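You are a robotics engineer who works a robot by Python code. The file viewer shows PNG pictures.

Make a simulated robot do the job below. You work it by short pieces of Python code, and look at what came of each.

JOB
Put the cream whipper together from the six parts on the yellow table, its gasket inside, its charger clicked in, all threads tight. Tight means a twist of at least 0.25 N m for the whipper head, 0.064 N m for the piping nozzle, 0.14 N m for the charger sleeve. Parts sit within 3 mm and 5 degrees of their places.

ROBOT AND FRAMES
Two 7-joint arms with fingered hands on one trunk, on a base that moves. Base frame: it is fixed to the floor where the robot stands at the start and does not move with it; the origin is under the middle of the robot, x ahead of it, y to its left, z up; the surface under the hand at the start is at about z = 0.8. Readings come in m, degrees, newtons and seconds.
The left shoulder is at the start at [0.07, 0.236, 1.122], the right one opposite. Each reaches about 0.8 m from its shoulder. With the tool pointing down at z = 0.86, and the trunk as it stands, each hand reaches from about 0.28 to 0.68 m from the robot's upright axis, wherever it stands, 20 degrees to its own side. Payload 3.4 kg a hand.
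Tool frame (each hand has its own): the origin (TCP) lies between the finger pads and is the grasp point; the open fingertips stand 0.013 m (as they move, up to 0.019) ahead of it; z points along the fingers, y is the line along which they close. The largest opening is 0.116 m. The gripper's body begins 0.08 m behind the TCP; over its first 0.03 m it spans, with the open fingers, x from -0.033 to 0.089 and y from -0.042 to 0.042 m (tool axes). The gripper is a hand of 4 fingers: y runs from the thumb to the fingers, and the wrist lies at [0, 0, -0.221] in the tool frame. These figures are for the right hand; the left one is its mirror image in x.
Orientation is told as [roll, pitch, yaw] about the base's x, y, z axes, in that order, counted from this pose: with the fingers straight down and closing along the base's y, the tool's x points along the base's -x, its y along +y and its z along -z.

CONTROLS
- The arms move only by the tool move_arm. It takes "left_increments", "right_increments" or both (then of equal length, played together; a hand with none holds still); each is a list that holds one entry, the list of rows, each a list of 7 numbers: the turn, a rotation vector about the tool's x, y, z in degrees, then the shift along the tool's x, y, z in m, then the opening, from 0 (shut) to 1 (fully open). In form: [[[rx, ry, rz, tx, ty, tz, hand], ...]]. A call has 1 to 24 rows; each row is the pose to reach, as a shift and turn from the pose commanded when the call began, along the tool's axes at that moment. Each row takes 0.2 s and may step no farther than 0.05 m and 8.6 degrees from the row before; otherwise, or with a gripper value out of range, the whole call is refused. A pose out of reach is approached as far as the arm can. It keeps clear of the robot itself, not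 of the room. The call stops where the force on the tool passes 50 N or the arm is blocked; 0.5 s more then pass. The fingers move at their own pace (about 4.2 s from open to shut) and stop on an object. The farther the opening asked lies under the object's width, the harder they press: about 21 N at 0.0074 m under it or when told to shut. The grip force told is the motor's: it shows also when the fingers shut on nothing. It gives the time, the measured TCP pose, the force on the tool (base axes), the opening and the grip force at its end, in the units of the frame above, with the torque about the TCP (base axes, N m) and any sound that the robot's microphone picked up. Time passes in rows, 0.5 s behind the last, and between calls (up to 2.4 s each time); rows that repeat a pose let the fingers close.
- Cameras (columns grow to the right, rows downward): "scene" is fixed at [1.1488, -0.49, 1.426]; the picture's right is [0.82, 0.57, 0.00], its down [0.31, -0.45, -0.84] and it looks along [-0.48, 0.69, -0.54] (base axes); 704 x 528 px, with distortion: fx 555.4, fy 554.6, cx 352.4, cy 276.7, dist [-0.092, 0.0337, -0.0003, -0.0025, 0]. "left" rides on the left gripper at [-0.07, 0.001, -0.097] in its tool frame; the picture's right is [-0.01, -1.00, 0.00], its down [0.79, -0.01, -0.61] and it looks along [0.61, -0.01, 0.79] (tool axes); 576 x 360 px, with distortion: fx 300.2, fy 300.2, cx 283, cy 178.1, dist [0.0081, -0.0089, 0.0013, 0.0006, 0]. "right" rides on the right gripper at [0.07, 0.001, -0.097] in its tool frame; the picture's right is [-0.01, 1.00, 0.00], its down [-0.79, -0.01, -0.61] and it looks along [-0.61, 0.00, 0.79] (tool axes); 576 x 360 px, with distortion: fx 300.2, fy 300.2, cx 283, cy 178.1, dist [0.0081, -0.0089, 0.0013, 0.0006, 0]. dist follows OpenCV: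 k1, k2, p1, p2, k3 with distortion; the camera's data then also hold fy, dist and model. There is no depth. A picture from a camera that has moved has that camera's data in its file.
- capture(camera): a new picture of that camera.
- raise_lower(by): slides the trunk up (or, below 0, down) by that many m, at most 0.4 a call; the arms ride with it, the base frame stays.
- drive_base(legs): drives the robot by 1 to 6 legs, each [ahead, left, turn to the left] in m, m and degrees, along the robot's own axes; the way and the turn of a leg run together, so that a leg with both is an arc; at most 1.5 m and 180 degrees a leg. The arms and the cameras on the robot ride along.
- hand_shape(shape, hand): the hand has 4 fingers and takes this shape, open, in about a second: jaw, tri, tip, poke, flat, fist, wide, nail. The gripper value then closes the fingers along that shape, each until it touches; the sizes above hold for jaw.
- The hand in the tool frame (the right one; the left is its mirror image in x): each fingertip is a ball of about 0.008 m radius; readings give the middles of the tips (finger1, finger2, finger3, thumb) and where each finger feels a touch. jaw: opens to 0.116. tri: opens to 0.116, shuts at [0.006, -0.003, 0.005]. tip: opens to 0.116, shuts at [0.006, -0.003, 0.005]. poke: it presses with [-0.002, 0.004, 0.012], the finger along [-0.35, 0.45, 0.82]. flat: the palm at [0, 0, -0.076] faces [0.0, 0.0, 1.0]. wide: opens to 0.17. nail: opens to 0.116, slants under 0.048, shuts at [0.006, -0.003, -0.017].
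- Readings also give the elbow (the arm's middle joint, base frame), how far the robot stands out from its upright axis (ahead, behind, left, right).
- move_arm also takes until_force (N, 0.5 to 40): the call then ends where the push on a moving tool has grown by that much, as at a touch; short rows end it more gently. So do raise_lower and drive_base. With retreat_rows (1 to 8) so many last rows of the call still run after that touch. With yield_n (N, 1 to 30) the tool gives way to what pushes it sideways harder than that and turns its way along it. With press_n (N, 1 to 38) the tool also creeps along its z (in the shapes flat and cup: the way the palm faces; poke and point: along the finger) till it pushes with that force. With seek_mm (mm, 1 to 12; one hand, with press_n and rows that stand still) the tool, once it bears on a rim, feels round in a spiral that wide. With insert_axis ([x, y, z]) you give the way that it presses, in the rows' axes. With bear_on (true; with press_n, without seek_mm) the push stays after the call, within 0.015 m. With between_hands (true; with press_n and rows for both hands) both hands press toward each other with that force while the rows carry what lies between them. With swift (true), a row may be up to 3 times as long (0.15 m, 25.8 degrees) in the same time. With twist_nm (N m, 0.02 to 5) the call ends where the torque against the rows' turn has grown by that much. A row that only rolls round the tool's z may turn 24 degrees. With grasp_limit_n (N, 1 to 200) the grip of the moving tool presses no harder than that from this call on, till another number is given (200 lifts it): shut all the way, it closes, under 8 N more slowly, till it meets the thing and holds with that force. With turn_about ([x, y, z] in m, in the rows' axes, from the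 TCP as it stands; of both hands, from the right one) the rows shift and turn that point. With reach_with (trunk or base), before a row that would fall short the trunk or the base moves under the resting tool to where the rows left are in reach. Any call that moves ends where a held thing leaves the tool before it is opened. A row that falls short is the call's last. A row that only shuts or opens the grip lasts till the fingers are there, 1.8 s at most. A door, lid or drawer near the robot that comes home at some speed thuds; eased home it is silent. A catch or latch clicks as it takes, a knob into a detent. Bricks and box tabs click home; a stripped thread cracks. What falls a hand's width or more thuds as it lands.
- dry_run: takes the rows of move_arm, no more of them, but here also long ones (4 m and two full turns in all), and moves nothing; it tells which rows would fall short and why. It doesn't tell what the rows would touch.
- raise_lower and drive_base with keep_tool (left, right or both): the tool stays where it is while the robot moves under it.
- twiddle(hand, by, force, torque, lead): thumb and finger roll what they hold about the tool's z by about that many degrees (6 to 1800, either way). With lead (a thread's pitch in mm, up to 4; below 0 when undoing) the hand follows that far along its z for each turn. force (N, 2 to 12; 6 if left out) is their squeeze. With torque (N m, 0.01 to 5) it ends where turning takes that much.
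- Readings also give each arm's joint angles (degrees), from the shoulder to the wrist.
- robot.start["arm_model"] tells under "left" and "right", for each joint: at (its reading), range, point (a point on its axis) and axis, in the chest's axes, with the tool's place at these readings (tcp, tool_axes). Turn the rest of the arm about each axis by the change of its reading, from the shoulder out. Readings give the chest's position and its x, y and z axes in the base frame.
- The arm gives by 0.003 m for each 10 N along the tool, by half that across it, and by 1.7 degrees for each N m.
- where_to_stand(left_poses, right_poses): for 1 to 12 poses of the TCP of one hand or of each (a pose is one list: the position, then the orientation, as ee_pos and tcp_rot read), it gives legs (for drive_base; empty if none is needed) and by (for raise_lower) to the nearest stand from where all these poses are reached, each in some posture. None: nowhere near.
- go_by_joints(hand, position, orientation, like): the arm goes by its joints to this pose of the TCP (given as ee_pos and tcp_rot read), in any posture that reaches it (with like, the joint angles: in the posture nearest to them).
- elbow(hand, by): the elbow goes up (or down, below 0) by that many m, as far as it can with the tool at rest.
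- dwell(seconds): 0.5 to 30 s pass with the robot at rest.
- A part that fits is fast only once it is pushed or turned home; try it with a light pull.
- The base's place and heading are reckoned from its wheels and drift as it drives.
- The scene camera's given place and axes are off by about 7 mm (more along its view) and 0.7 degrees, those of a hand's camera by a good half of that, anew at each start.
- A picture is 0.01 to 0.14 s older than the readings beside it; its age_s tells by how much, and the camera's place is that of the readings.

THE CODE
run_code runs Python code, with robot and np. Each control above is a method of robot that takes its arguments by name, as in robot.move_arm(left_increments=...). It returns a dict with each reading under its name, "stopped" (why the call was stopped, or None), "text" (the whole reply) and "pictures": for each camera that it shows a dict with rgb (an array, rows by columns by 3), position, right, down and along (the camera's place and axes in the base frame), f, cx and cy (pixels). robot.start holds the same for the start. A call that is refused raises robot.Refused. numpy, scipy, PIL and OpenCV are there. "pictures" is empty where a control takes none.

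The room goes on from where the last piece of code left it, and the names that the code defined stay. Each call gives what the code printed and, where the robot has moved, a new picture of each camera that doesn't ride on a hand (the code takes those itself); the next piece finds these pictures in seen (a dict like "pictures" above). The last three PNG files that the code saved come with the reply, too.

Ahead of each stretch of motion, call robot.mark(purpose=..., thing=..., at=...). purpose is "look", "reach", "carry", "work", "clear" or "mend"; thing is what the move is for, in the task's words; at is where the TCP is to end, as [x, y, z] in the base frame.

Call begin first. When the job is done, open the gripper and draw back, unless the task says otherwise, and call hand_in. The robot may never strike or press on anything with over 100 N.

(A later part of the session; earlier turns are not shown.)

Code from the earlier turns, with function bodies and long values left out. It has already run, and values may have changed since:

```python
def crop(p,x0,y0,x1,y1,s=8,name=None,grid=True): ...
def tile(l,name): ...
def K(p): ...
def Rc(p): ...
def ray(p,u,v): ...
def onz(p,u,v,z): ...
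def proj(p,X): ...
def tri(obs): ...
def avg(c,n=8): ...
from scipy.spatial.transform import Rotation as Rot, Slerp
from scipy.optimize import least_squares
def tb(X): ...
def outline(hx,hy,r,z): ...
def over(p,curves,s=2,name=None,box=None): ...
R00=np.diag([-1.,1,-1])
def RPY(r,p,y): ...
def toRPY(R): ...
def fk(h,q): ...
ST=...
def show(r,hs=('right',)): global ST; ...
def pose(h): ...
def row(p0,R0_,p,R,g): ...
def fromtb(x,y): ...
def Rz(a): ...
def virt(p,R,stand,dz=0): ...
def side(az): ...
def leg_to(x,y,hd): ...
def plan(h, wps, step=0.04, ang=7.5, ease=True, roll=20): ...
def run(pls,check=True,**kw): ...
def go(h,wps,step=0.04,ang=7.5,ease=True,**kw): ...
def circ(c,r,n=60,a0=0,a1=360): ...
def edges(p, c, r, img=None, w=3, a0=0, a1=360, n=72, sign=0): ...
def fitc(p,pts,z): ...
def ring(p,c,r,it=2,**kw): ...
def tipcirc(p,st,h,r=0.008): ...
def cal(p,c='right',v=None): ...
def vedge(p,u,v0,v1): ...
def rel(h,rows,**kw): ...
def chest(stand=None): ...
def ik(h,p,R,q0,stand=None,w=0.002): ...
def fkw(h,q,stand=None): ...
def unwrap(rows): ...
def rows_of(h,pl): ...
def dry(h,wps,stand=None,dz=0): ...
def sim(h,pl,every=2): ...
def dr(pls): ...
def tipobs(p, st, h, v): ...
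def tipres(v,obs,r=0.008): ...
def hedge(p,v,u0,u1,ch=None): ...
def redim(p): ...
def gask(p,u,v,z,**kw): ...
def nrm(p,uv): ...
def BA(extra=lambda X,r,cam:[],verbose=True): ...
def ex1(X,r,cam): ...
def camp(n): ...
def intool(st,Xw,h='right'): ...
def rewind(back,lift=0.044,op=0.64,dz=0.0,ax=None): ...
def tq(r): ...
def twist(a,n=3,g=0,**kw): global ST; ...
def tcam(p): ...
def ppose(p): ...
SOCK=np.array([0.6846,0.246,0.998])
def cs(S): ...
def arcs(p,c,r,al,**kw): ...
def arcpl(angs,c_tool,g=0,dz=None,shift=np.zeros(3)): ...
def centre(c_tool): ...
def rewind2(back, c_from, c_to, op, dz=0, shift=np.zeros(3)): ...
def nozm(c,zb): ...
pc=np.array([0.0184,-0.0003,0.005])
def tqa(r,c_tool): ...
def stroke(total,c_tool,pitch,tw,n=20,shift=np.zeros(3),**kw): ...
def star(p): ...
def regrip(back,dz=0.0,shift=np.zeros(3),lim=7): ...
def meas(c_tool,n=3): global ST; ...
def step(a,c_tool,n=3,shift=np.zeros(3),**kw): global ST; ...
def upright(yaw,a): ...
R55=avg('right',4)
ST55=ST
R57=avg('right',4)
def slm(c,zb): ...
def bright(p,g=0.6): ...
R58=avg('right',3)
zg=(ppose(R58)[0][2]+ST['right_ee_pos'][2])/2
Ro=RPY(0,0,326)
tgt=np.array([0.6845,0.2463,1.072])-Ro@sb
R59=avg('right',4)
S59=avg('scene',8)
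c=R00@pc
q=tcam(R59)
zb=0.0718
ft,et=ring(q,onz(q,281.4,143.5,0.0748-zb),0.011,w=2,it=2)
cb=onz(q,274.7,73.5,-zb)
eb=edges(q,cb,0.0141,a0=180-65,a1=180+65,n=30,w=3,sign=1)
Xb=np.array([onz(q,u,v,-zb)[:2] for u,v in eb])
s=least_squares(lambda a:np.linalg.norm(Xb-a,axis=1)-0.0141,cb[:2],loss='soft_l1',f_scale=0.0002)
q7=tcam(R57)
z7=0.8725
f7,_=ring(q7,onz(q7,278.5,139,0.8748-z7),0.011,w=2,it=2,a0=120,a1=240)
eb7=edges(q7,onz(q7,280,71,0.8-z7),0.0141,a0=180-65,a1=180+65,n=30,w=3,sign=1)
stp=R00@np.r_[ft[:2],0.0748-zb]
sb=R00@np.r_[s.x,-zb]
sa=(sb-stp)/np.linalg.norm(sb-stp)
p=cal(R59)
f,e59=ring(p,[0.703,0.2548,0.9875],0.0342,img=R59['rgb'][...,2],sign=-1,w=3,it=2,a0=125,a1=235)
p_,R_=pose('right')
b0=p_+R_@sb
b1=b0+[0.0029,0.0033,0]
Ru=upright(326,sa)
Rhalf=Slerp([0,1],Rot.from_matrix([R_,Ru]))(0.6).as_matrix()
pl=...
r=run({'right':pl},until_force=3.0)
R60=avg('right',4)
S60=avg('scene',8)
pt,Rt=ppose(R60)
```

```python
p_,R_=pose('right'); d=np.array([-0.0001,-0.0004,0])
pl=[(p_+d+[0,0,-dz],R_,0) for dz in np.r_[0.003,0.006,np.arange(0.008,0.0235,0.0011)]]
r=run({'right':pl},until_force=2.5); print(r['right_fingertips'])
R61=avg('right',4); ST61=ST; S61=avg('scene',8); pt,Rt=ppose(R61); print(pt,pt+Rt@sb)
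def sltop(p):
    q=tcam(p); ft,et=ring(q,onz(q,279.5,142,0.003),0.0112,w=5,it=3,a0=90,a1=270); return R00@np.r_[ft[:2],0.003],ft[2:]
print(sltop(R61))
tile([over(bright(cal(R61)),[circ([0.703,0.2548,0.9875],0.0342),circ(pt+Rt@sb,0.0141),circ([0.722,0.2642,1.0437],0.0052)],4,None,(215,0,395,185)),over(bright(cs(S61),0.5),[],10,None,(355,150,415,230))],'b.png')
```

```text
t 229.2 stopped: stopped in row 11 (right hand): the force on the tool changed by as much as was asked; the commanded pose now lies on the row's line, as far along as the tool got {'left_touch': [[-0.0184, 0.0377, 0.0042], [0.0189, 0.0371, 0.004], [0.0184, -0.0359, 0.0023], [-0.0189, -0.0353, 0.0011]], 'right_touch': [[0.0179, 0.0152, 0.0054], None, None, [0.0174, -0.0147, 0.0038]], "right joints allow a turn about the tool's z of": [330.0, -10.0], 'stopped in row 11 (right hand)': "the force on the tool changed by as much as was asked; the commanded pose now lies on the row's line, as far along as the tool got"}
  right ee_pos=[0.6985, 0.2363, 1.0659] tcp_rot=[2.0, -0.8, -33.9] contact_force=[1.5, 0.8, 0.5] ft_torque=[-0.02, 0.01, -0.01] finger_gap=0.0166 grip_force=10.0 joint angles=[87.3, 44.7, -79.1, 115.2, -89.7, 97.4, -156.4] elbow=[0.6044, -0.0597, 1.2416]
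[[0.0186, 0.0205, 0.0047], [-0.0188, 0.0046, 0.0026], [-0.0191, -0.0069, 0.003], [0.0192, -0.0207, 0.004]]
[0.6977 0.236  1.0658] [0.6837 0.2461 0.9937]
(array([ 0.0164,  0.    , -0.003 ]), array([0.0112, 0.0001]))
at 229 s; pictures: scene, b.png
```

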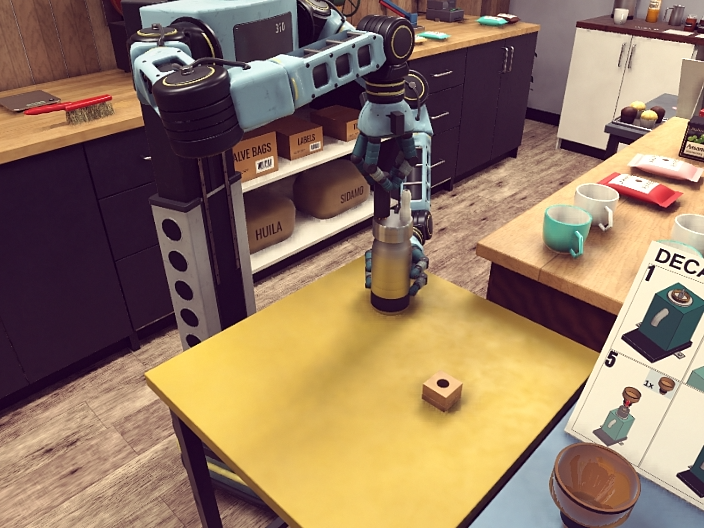

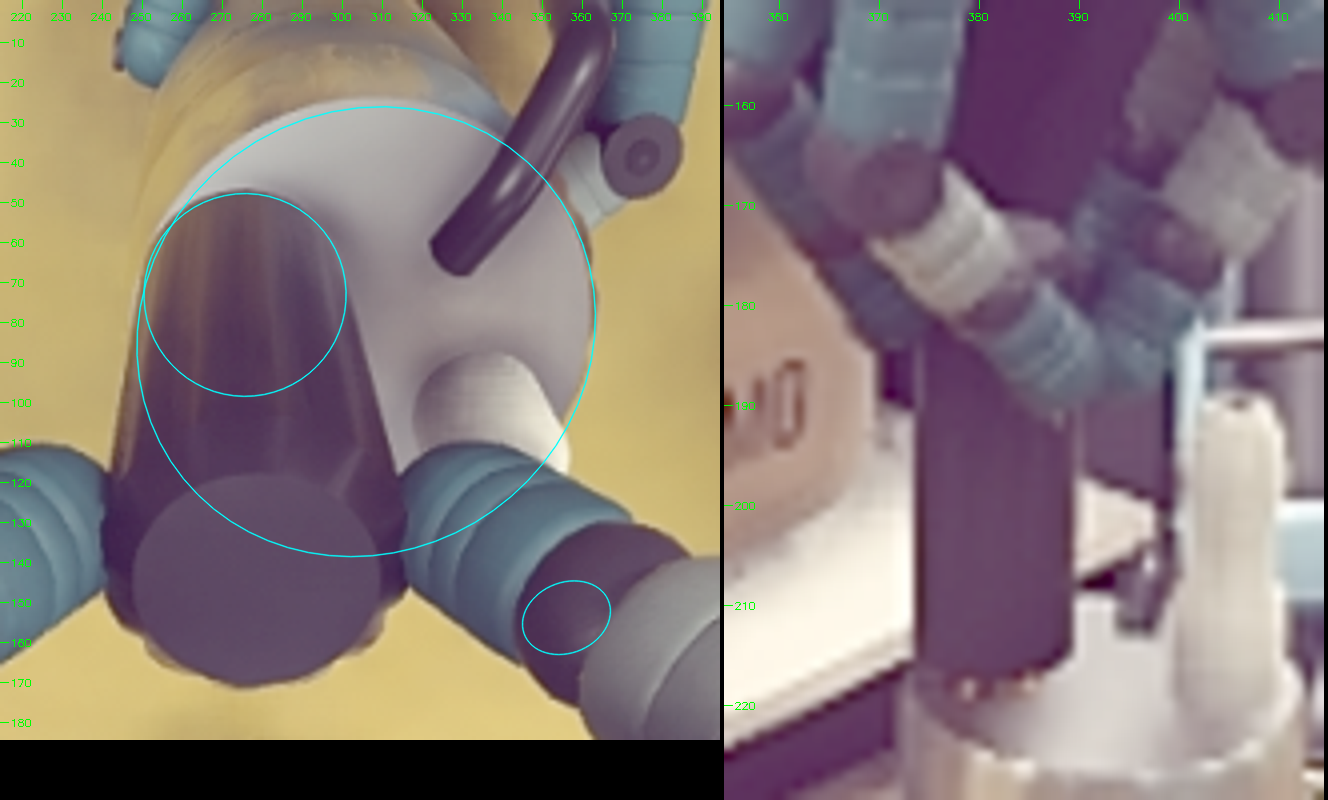

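```python
sc=np.array([0.0167,-0.0001,0.005]); print(centre(sc))
robot.mark(purpose='work',thing='charger sleeve',at=[0.701,0.248,1.061])
r=run({'right':arcpl(np.r_[4,np.linspace(12,161,19)],sc,shift=np.array([0.0008,0.0004,0]))},press_n=2.5); print(centre(sc),tqa(r,sc),r['left_contact_force'])
R62=avg('right',3); S62=avg('scene',6); print(sltop(R62))
F=(np.array(r['right_contact_force'])-r['left_contact_force'])/2
if np.linalg.norm(F[:2])<4 and np.mean(tqa(r,sc))<0.06:
    r=run({'right':arcpl(np.r_[4,np.linspace(12,159,19)],sc,shift=np.r_[F[:2]*0.0004,0])},press_n=2.5); print(centre(sc),tqa(r,sc),r['left_contact_force'])
R63=avg('right',3); S63=avg('scene',6); print(sltop(R63))
tile([crop(bright(p),215,20,345,185,5) for p in (R62,R63)],'a.png'); tile([crop(bright(p,0.5),355,150,420,230,10) for p in (S62,S63)],'b.png')
```

```text
[0.6847 0.2456 1.0607]
t 233.8 stopped: None {'left_touch': [[-0.019, 0.0387, 0.0045], [0.0189, 0.0378, 0.0038], [0.0189, -0.0356, 0.0022], [-0.0189, -0.0358, 0.0012]], 'right_touch': [[0.0173, 0.0141, 0.0043], None, None, [0.0178, -0.0149, 0.0038]], "right joints allow a turn about the tool's z of": [160.0, -180.0]}
  right ee_pos=[0.6683, 0.2502, 1.0643] tcp_rot=[1.8, -0.7, 165.1] contact_force=[-1.1, 0.9, 1.5] ft_torque=[0.01, 0.01, 0.08] finger_gap=0.0173 grip_force=9.5 joint angles=[86.0, 40.3, -78.0, 116.3, -87.7, 101.3, 10.3] elbow=[0.6175, -0.0403, 1.2348]
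[0.6844 0.2459 1.0591] (np.float64(0.07), np.float64(0.031)) [0.7, -0.2, -0.4]
(array([ 0.0162, -0.0005, -0.003 ]), array([0.0113, 0.0001]))
t 238.4 stopped: None {'left_touch': [[-0.0185, 0.0383, 0.0034], [0.0193, 0.0375, 0.0045], [0.0199, -0.0361, 0.0022], [-0.0184, -0.0359, 0.0005]], 'right_touch': [[0.0181, 0.0149, 0.0042], None, None, [0.0182, -0.014, 0.0045]], "right joints allow a turn about the tool's z of": [10.0, -330.0]}
  right ee_pos=[0.7014, 0.2474, 1.064] tcp_rot=[1.6, -0.8, 5.7] contact_force=[0.4, 0.1, 2.3] ft_torque=[-0.03, 0.04, -0.02] finger_gap=0.0167 grip_force=9.7 joint angles=[84.8, 42.1, -76.9, 112.3, -90.2, 98.5, 163.6] elbow=[0.6105, -0.0491, 1.2312]
[0.6848 0.2458 1.0588] (np.float64(-0.019), np.float64(0.045)) [-0.4, -1.2, 1.0]
(array([ 0.0162,  0.    , -0.003 ]), array([0.0113, 0.0001]))
at 238 s; pictures: scene, a.png, b.png
```

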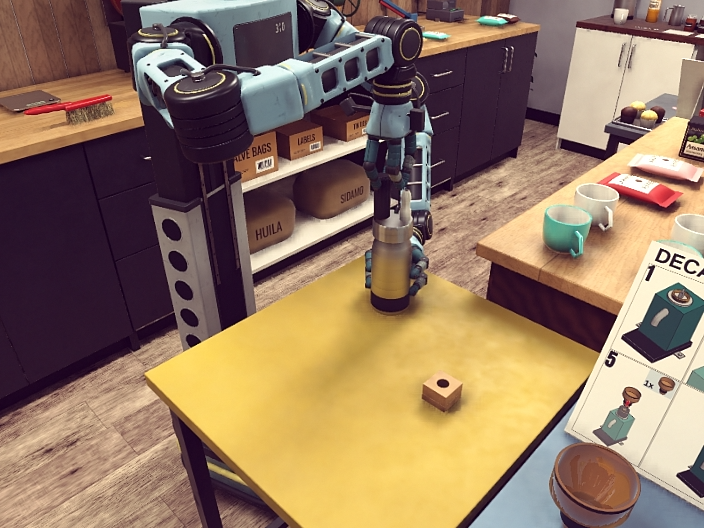

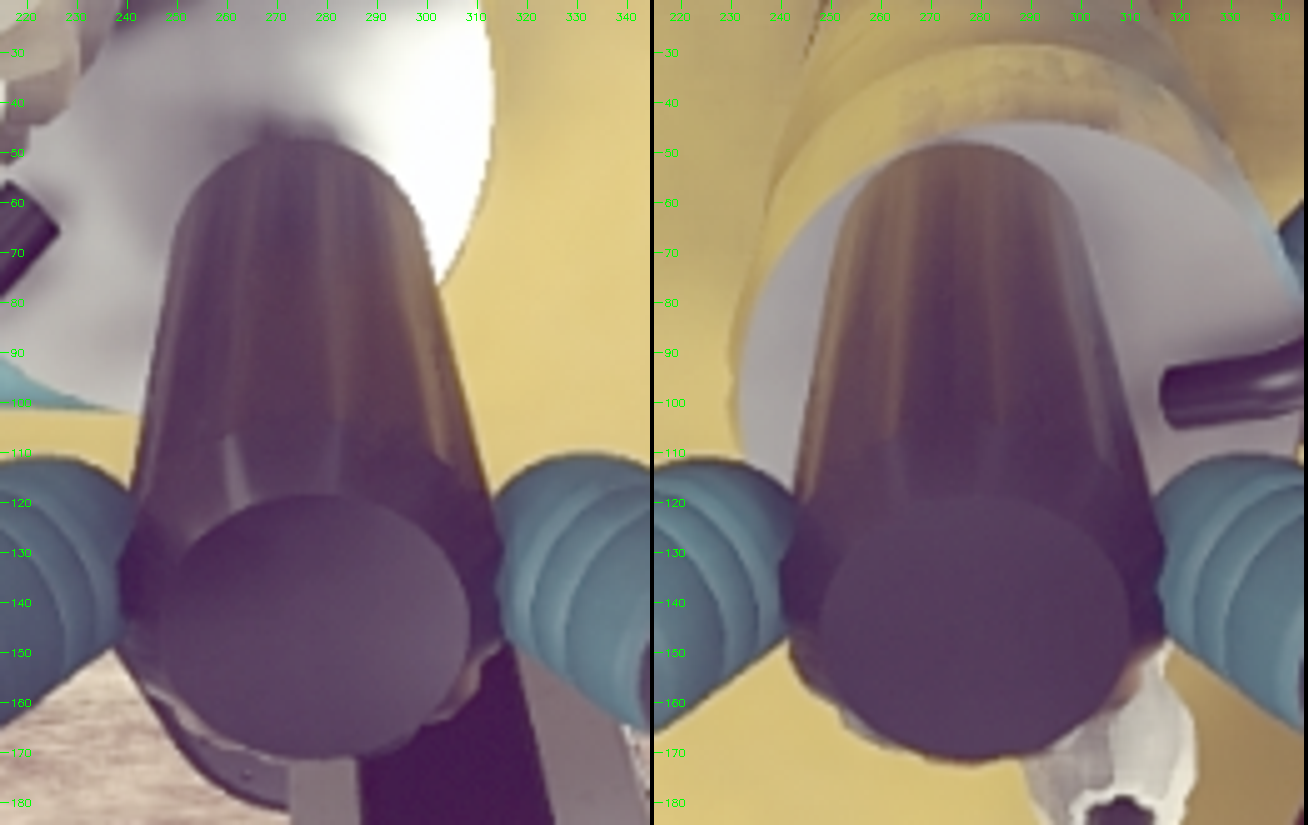

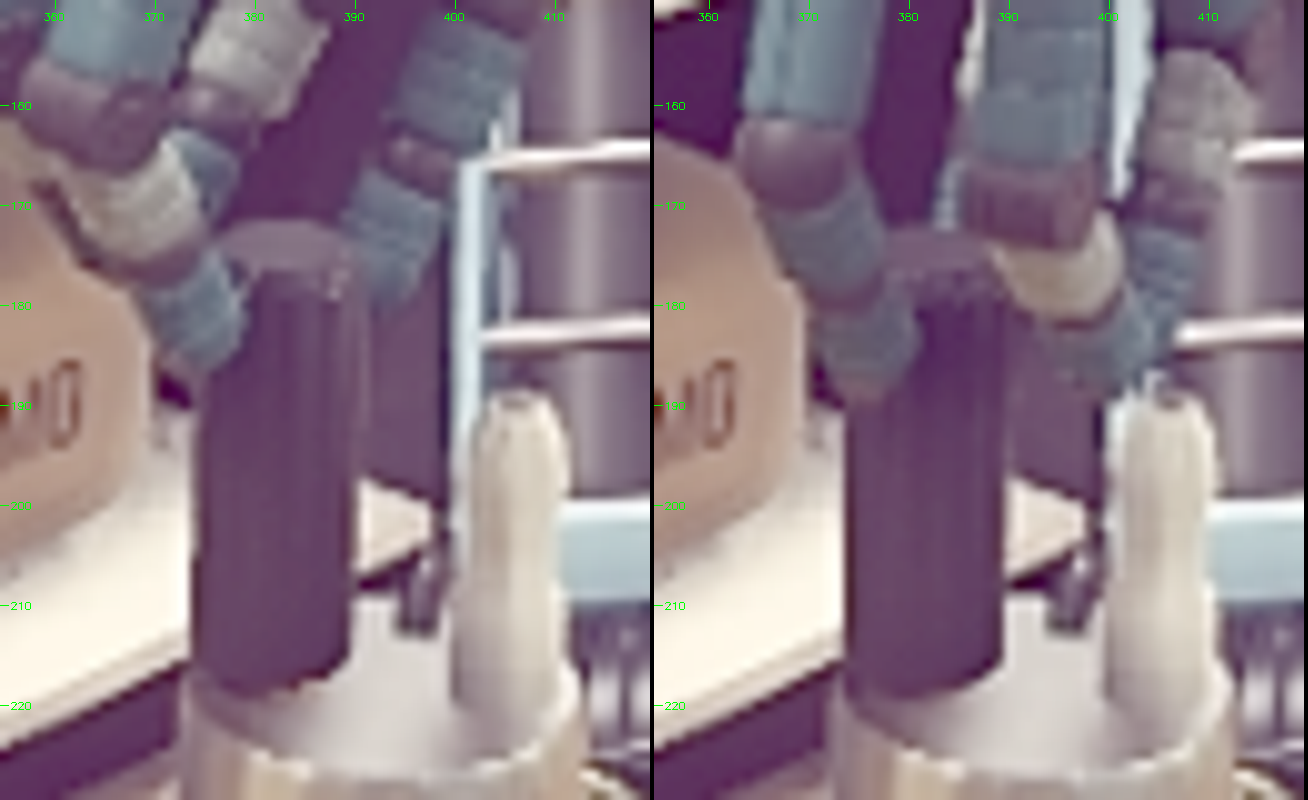

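```python
def regrip_s(back,c_from,dz=0.0,lim=10,op=0.33,up=0.004):
    p_,R_=pose('right'); c=p_+R_@c_from; c[:2]=0.5*(c[:2]+np.array([0.6846,0.2460])); y0=toRPY(R_)[2]; z=np.array([0,0,0.005]); U=np.array([0,0,up])
    pl=[(p_+0.6*U,R_,0.25),(p_+0.6*U,R_,op)]
    for a,s_ in ((4,0.5),(11,0.0)): R=RPY(0,0,y0+a); pl.append((c+U-R@(z+(c_from-z)*s_),R,op))
    n=int(np.ceil((back-23)/22))
    for a in np.linspace(11,back-12,n+1)[1:]: R=RPY(0,0,y0+a); pl.append((c+U-R@z,R,op))
    for a,s_ in ((back-4,0.5),(back,1.0)): R=RPY(0,0,y0+a); pl.append((c+U*(1-s_)+[0,0,dz*s_]-R@(z+(pc-z)*s_),R,op))
    r=run({'right':pl}); p=avg('right',4); q=tcam(p)
    best=None
    for du in (-6,0,6):
        for dv in (-8,0,8):
            try:
                ft,et=ring(q,onz(q,278+du,139+dv,0.003),0.0112,w=4,it=2)
                X_=np.array([onz(q,u,v,0.003)[:2] for u,v in et]); k=np.sum(np.abs(np.linalg.norm(X_-ft[:2],axis=1)-ft[2])<0.00015)
                if abs(ft[2]-0.0112)<0.0006 and (best is None or k>best[0]): best=(k,ft)
            except Exception: pass
    print('fit',best); ft=best[1]
    over(bright(q),[circ([*ft[:2],0.003],ft[2])]+slm(R00@pc,-0.0718)[:1],4,'c.png',(205,25,355,190))
    o=q['position']; c3=R00@(o+(np.r_[ft[:2],0.003]-o)*0.01122/ft[2]); print('top in tool',c3)
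    return c3
c3=regrip_s(320,sc)
```

```text
t 243.5 stopped: None {'left_touch': [[-0.0182, 0.0378, 0.004], [0.0188, 0.0371, 0.0044], [0.0192, -0.0362, 0.0019], [-0.0194, -0.0358, 0.0011]], "right joints allow a turn about the tool's z of": [330.0, -10.0]}
  right ee_pos=[0.6978, 0.2347, 1.0635] tcp_rot=[0.0, 0.1, -34.1] contact_force=[1.1, 0.1, -0.6] ft_torque=[-0.01, -0.01, -0.01] finger_gap=0.0381 grip_force=0.1 joint angles=[83.4, 43.1, -75.7, 113.0, -90.7, 100.7, -157.0] elbow=[0.6123, -0.0547, 1.2299]
fit (np.int64(34), array([-0.0167,  0.0012,  0.0115,  0.0001]))
top in tool [ 0.018   0.0012 -0.0051]
at 244 s; pictures: scene, c.png
```

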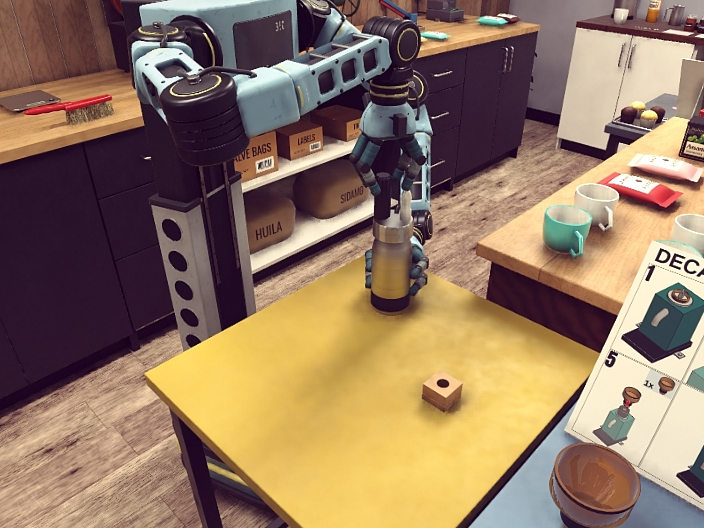

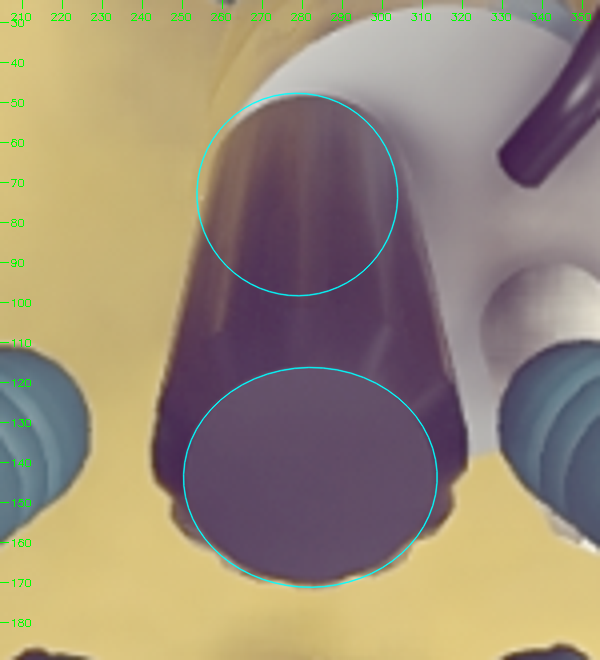

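```python
def close_s(c3,lim=11):
    dx,dy=c3[0]-0.0184,c3[1]+0.0002; assert abs(dx)<0.004 and abs(dy)<0.004
    r=rel('right',[[0,0,0,dx,dy,0,0.29]]+[[0,0,0,dx,dy,0,0.0]]*2,grasp_limit_n=lim)
    t=r['right_touch']; c=(np.array(t[0])+t[3])/2; c=0.5*c+0.5*pc; c[2]=0.005; print('pinch centre',c)
    return c,(np.array(r['right_mean force'])-r['left_mean force'])/2
def two(sc,F,tw=0.11,n=20):
    r=stroke(161,sc,0.0018,tw,n=n,shift=np.r_[F[:2]*0.0004,-0.0002]); ps=[avg('right',3)]; ss=[avg('scene',4)]
    if not r['stopped'] and np.mean(tqa(r,sc))<0.09:
        F=(np.array(r['right_contact_force'])-r['left_contact_force'])/2
        r=stroke(159,sc,0.0018,tw,n=n,shift=np.r_[F[:2]*0.0004,(r['right_contact_force'][2]-1)*0.0003]); ps.append(avg('right',3)); ss.append(avg('scene',4))
    tile([crop(bright(p),215,20,345,185,4) for p in ps],'a.png'); tile([crop(bright(p,0.5),355,150,420,230,10) for p in ss],'b.png'); return r
sc,F=close_s(c3); r=two(sc,F)
```

```text
t 246.1 stopped: None {'left_mean force': [-0.69, 0.08, -0.05], 'left_touch': [[-0.0192, 0.0378, 0.0039], [0.0197, 0.0369, 0.0037], [0.0188, -0.0365, 0.0024], [-0.0186, -0.0363, 0.0004]], 'right_mean force': [0.46, 0.29, 0.2], 'right_touch': [[0.0201, 0.0138, 0.0023], None, None, [0.0186, -0.0149, 0.0037]], "right joints allow a turn about the tool's z of": [330.0, -10.0]}
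  right ee_pos=[0.7005, 0.2355, 1.0643] tcp_rot=[0.0, 0.0, -34.3] contact_force=[-0.6, 0.0, 0.9] ft_torque=[-0.05, -0.04, -0.04] finger_gap=0.0166 grip_force=10.9 joint angles=[83.4, 42.8, -75.8, 112.6, -90.8, 100.8, -157.0] elbow=[0.611, -0.0501, 1.231]
pinch centre [ 0.0189 -0.0004  0.005 ]
t 250.6 stopped: None {'left_touch': [[-0.0191, 0.0379, 0.0036], [0.0194, 0.0378, 0.0046], [0.02, -0.0363, 0.0018], [-0.019, -0.0354, 0.0015]], 'right_touch': [[0.0189, 0.0138, 0.0045], None, None, [0.0173, -0.0151, 0.0031]], "right joints allow a turn about the tool's z of": [160.0, -180.0]}
  right ee_pos=[0.6682, 0.2509, 1.062] tcp_rot=[0.1, -0.3, 164.8] contact_force=[-1.1, 0.8, 1.4] ft_torque=[-0.03, -0.06, 0.04] finger_gap=0.016 grip_force=11.0 joint angles=[83.6, 41.1, -76.0, 117.8, -89.6, 101.0, 10.9] elbow=[0.6136, -0.043, 1.2251]
centre [0.6865 0.2464 1.0569] torque about the axis (np.float64(0.03), np.float64(0.058))
t 255.2 stopped: None {'left_touch': [[-0.0187, 0.038, 0.0039], [0.0194, 0.0367, 0.0039], [0.0195, -0.0361, 0.0024], [-0.0187, -0.0359, 0.001]], 'right_touch': [[0.018, 0.0139, 0.0024], None, None, [0.018, -0.0154, 0.0042]], "right joints allow a turn about the tool's z of": [10.0, -330.0]}
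  right ee_pos=[0.703, 0.2498, 1.0614] tcp_rot=[-0.1, -0.3, 6.1] contact_force=[1.0, -0.8, 1.8] ft_torque=[-0.04, 0.02, 0.02] finger_gap=0.0161 grip_force=10.9 joint angles=[83.4, 40.0, -75.8, 110.9, -91.7, 101.0, 163.7] elbow=[0.6181, -0.0392, 1.227]
centre [0.6843 0.2474 1.0563] torque about the axis (np.float64(0.003), np.float64(0.043))
at 255 s; pictures: scene, a.png, b.png
```

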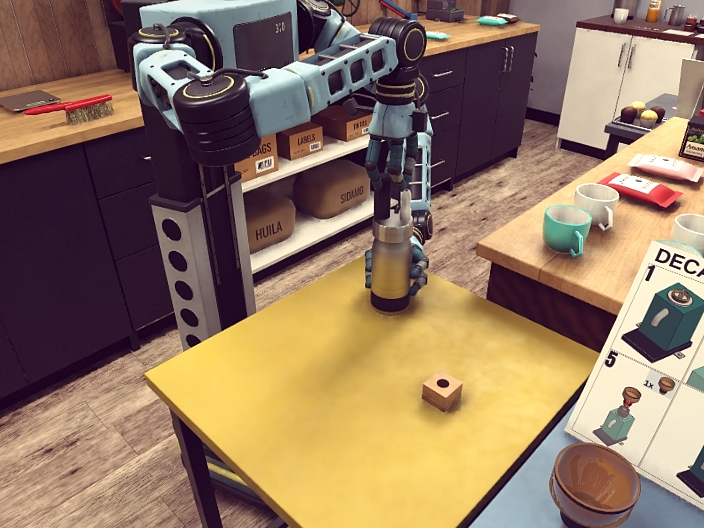

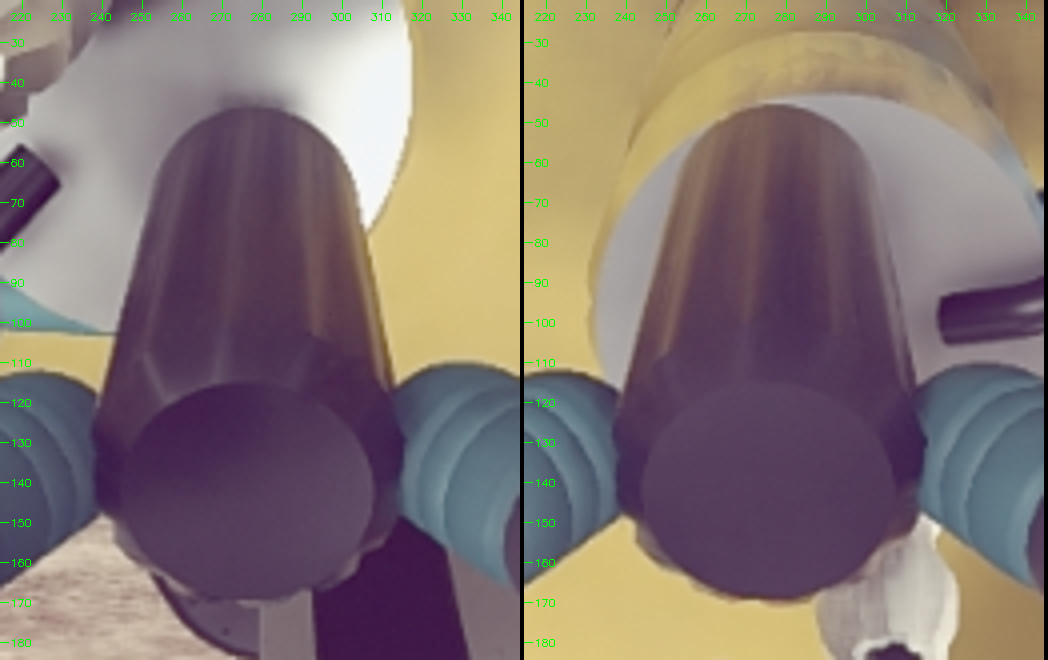

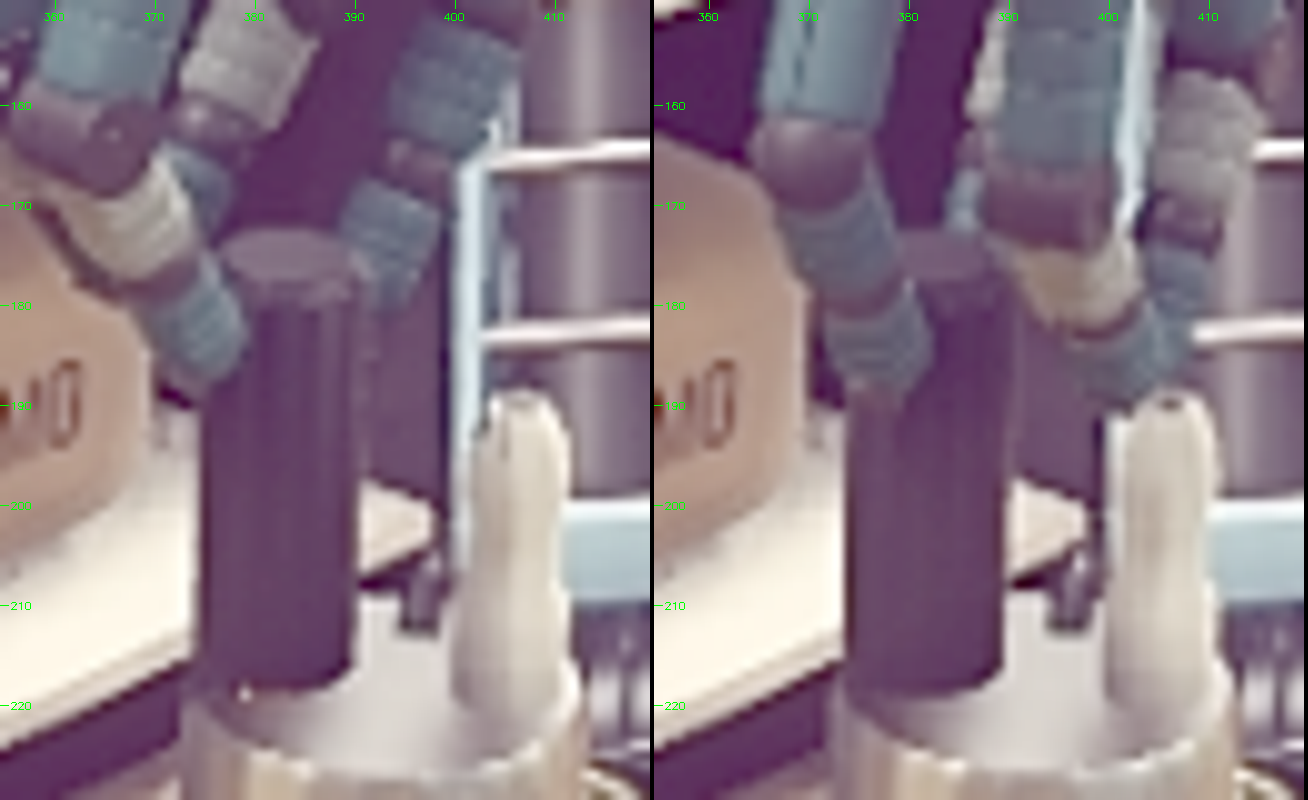

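```python
c3=regrip_s(320,sc,dz=0.0012)
sc,F=close_s(c3); r=two(sc,F,n=23)
```

```text
t 260.2 stopped: None {'left_touch': [[-0.0186, 0.0373, 0.0039], [0.019, 0.0373, 0.0043], [0.0186, -0.0356, 0.0018], [-0.0194, -0.0363, 0.0006]], "right joints allow a turn about the tool's z of": [330.0, -10.0]}
  right ee_pos=[0.7005, 0.2351, 1.0616] tcp_rot=[-0.1, -0.1, -34.1] contact_force=[0.8, 0.2, 0.2] ft_torque=[0.01, 0.0, 0.01] finger_gap=0.0384 grip_force=0.0 joint angles=[82.5, 42.9, -75.0, 112.8, -91.6, 101.2, -157.4] elbow=[0.6081, -0.0522, 1.2258]
fit (np.int64(31), array([-0.0184,  0.0003,  0.0115,  0.0002]))
top in tool [ 0.0198  0.0003 -0.0054]
t 262.4 stopped: None {'left_mean force': [-0.48, 0.0, -0.33], 'left_touch': [[-0.0188, 0.0377, 0.0039], [0.0182, 0.0366, 0.0037], [0.0191, -0.0358, 0.0018], [-0.0184, -0.0359, 0.0013]], 'right_mean force': [-0.17, -0.29, 0.32], 'right_touch': [[0.0184, 0.0135, 0.0036], None, None, [0.0186, -0.0153, 0.0039]], "right joints allow a turn about the tool's z of": [330.0, -10.0]}
  right ee_pos=[0.7008, 0.2366, 1.0626] tcp_rot=[0.0, -0.2, -34.1] contact_force=[-0.1, -0.6, -0.4] ft_torque=[0.01, -0.02, 0.0] finger_gap=0.0164 grip_force=11.4 joint angles=[82.6, 42.5, -75.1, 112.7, -91.6, 101.2, -157.0] elbow=[0.6102, -0.05, 1.2258]
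pinch centre [ 0.0185 -0.0006  0.005 ]
t 267.5 stopped: None {'left_touch': [[-0.0199, 0.0361, 0.004], [0.0191, 0.0369, 0.0032], [0.0189, -0.0355, 0.0021], [-0.0189, -0.0359, 0.0011]], 'right_touch': [[0.0185, 0.0139, 0.0047], None, None, [0.0184, -0.0139, 0.0043]], "right joints allow a turn about the tool's z of": [160.0, -180.0]}
  right ee_pos=[0.6651, 0.2514, 1.0607] tcp_rot=[-0.1, 0.0, 165.3] contact_force=[1.8, 0.0, 2.6] ft_torque=[-0.04, -0.04, 0.04] finger_gap=0.0161 grip_force=11.0 joint angles=[82.8, 41.6, -75.9, 118.9, -90.4, 100.5, 11.0] elbow=[0.612, -0.0455, 1.2283]
centre [0.6831 0.2473 1.0557] torque about the axis (np.float64(0.033), np.float64(0.023))
t 272.6 stopped: None {'left_touch': [[-0.0192, 0.0379, 0.0041], [0.0185, 0.0369, 0.004], [0.0188, -0.0355, 0.0024], [-0.0192, -0.0362, 0.0021]], 'right_touch': [[0.0194, 0.0141, 0.0028], None, None, [0.0196, -0.0151, 0.004]], "right joints allow a turn about the tool's z of": [10.0, -330.0]}
  right ee_pos=[0.7029, 0.2485, 1.0597] tcp_rot=[0.1, 0.2, 6.0] contact_force=[0.7, -0.7, 1.3] ft_torque=[-0.01, -0.02, 0.04] finger_gap=0.0161 grip_force=10.6 joint angles=[83.5, 39.8, -76.0, 110.5, -91.3, 100.8, 163.6] elbow=[0.6161, -0.0382, 1.2257]
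centre [0.6846 0.246  1.0548] torque about the axis (np.float64(0.025), np.float64(0.026))
at 273 s; pictures: scene, c.png, a.png, b.png
```

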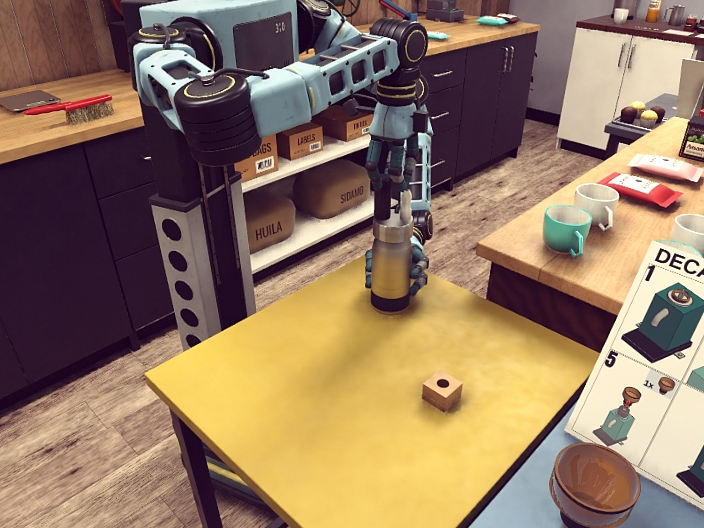

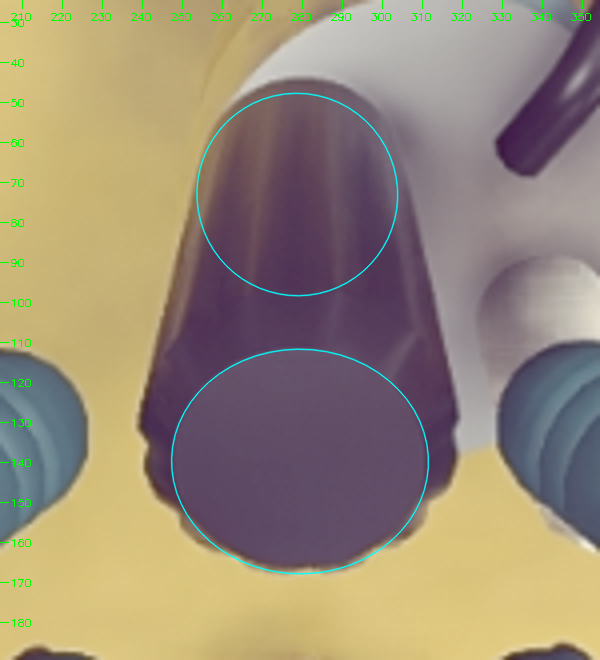

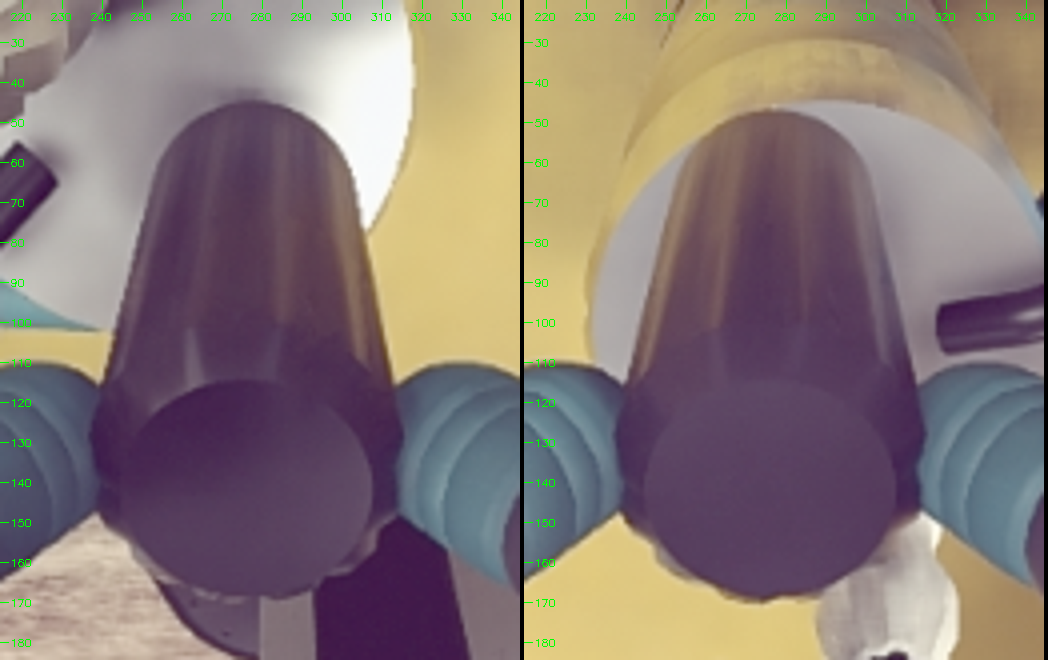

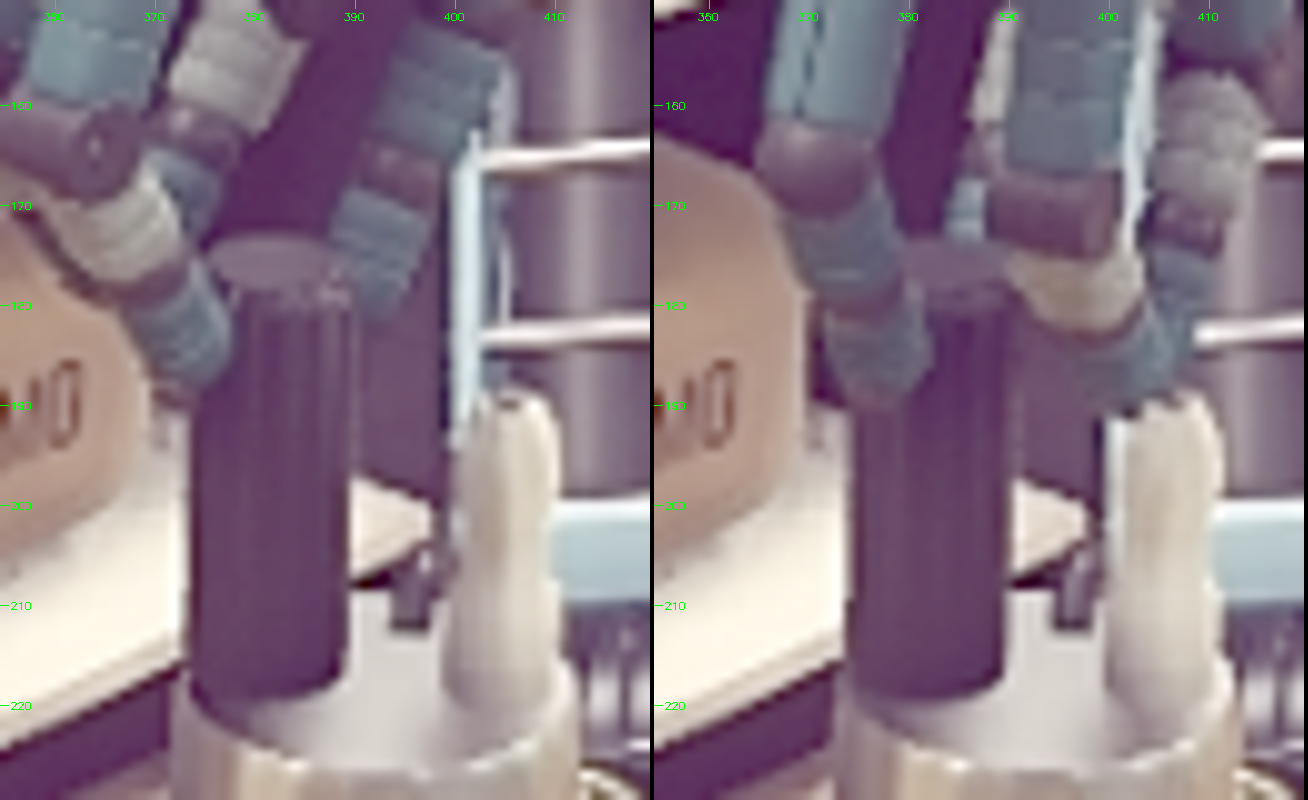

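```python
c3=regrip_s(300,sc,dz=0.0025,up=0.006)
sc,F=close_s(c3,13)
r=stroke(140,sc,0.0015,0.11,n=24,shift=np.r_[F[:2]*0.0004,-0.0002])
R64=avg('right',3); S64=avg('scene',6); tile([crop(bright(R64),215,20,345,185,4),crop(bright(S64,0.5),355,150,420,230,10)],'a.png')
```

```text
t 277.5 stopped: None {'left_touch': [[-0.0195, 0.0384, 0.0043], [0.0193, 0.0375, 0.0039], [0.019, -0.0362, 0.0028], [-0.0192, -0.0363, 0.0019]], "right joints allow a turn about the tool's z of": [310.0, -30.0]}
  right ee_pos=[0.6976, 0.2317, 1.0634] tcp_rot=[0.0, 0.2, -54.0] contact_force=[0.6, -0.3, 0.8] ft_torque=[0.02, -0.03, -0.01] finger_gap=0.0384 grip_force=0.1 joint angles=[81.9, 43.6, -74.1, 113.8, -91.2, 101.5, -137.2] elbow=[0.6086, -0.0553, 1.2262]
fit (np.int64(30), array([-0.0194, -0.0019,  0.0111,  0.0002]))
top in tool [ 0.0188 -0.0019 -0.0019]
t 279.9 stopped: None {'left_mean force': [-0.06, -0.05, -0.28], 'left_touch': [[-0.0192, 0.0371, 0.0041], [0.0184, 0.0371, 0.0036], [0.0194, -0.0363, 0.0022], [-0.0187, -0.0359, 0.0019]], 'right_mean force': [-0.49, -0.54, 0.31], 'right_touch': [[0.0182, 0.0156, 0.0066], None, None, [0.0185, -0.0134, 0.0045]], "right joints allow a turn about the tool's z of": [310.0, -30.0]}
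  right ee_pos=[0.6948, 0.2315, 1.0627] tcp_rot=[0.0, 0.2, -54.1] contact_force=[0.4, 0.3, 1.2] ft_torque=[0.02, -0.02, 0.04] finger_gap=0.0148 grip_force=12.9 joint angles=[81.8, 43.9, -74.1, 114.5, -91.2, 101.5, -136.6] elbow=[0.6046, -0.0556, 1.2247]
pinch centre [0.0184 0.0004 0.005 ]
t 284.8 stopped: stopped in row 22 (right hand): the torque grew by the amount asked; the commanded pose is now the measured one {'left_touch': [[-0.0192, 0.0378, 0.0049], [0.0185, 0.0372, 0.0037], [0.0191, -0.0361, 0.0017], [-0.0175, -0.0361, 0.0018]], 'right_touch': [[0.0194, 0.0155, 0.0047], None, None, [0.0192, -0.0129, 0.0049]], "right joints allow a turn about the tool's z of": [180.0, -160.0], 'stopped in row 22 (right hand)': 'the torque grew by the amount asked; the commanded pose is now the measured one'}
  right ee_pos=[0.6659, 0.245, 1.0629] tcp_rot=[0.2, 0.1, -173.6] contact_force=[1.0, 0.1, -0.3] ft_torque=[-0.03, 0.0, 0.07] finger_gap=0.0145 grip_force=13.3 joint angles=[83.4, 42.1, -75.7, 119.3, -89.8, 101.2, -10.3] elbow=[0.6146, -0.0476, 1.2265]
centre [0.6842 0.2466 1.0579] torque about the axis (np.float64(0.07), np.float64(0.077))
at 285 s; pictures: scene, c.png, a.png
```

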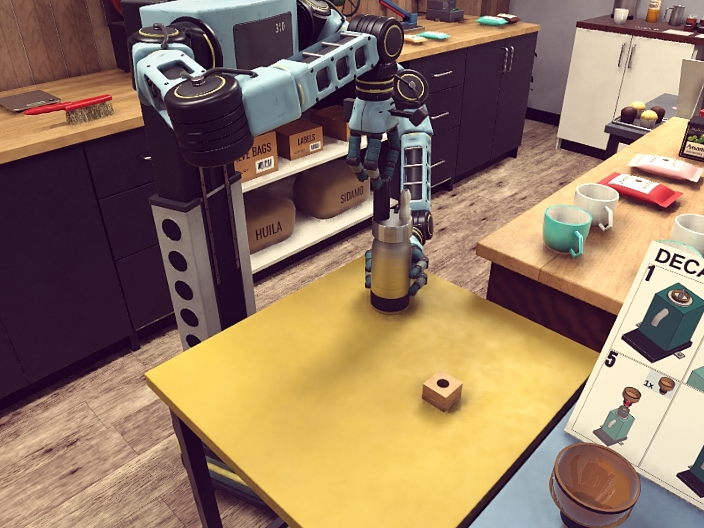

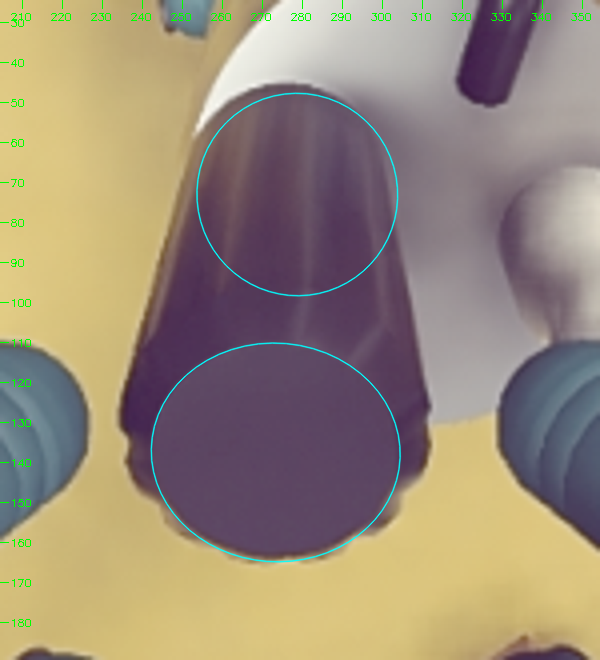

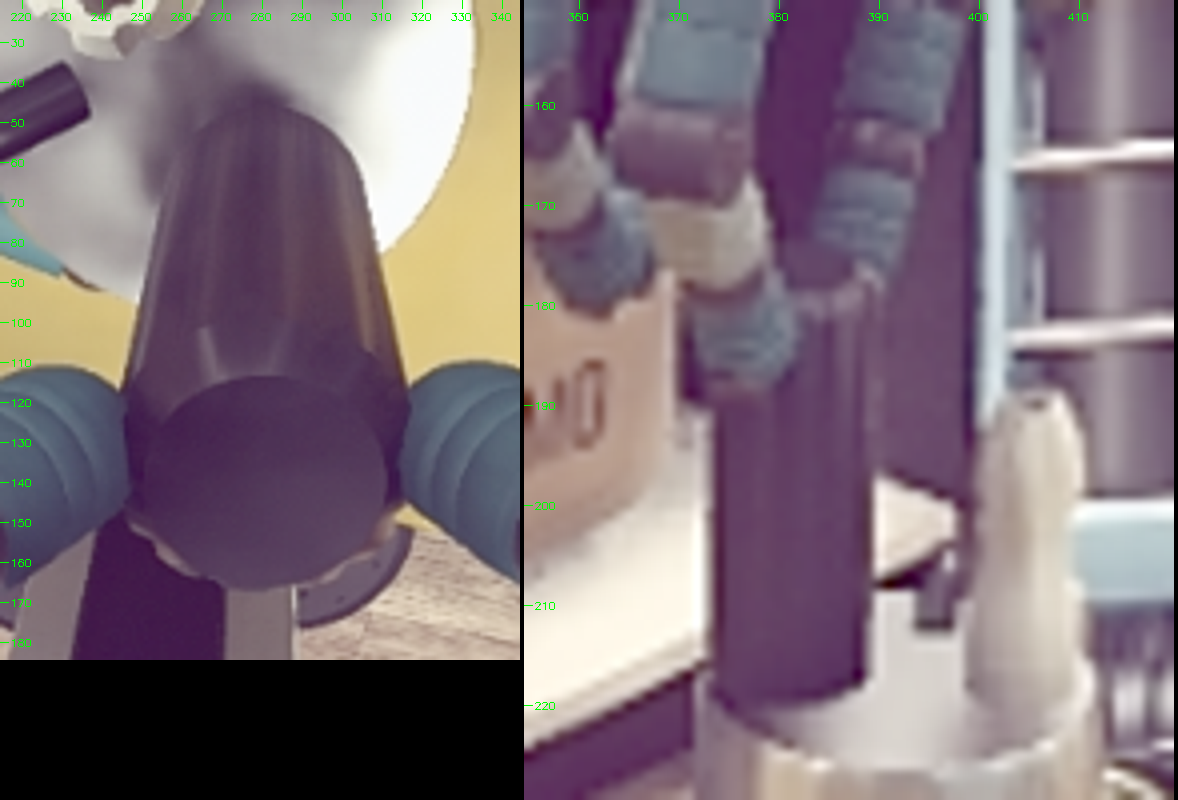

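```python
sc=np.array([0.0188,0.0008,0.005]); ims=[]
r=step(7,sc,shift=np.array([0.0004,0,0]),grasp_limit_n=26); t_=meas(sc,1); ims.append(avg('right',2)); prev=t_
for i in range(3):
    if t_>=0.19 or t_<prev-0.05 or 'heard' in r: break
    prev=t_; F=(np.array(ST['right_contact_force'])-ST['left_contact_force'])/2
    r=step(6 if t_<0.16 else 4,sc,shift=np.r_[F[:2]*0.0003,0]); t_=meas(sc,1); ims.append(avg('right',2))
t_=meas(sc,3)
tile([crop(bright(p),225,85,335,185,3) for p in ims],'a.png')
```

```text
yaw 179.5 q7 -3.2 F [0.8, 0.8, 0.6] grip 20.9 touch [[0.0179, 0.016, 0.0052], None, None, [0.0191, -0.013, 0.0043]] None []
  torque [[0.214], [0.201]] mean 0.208
  torque [[0.214, 0.232, 0.247], [0.201, 0.238, 0.222]] mean 0.226
at 287 s; pictures: scene, a.png
```

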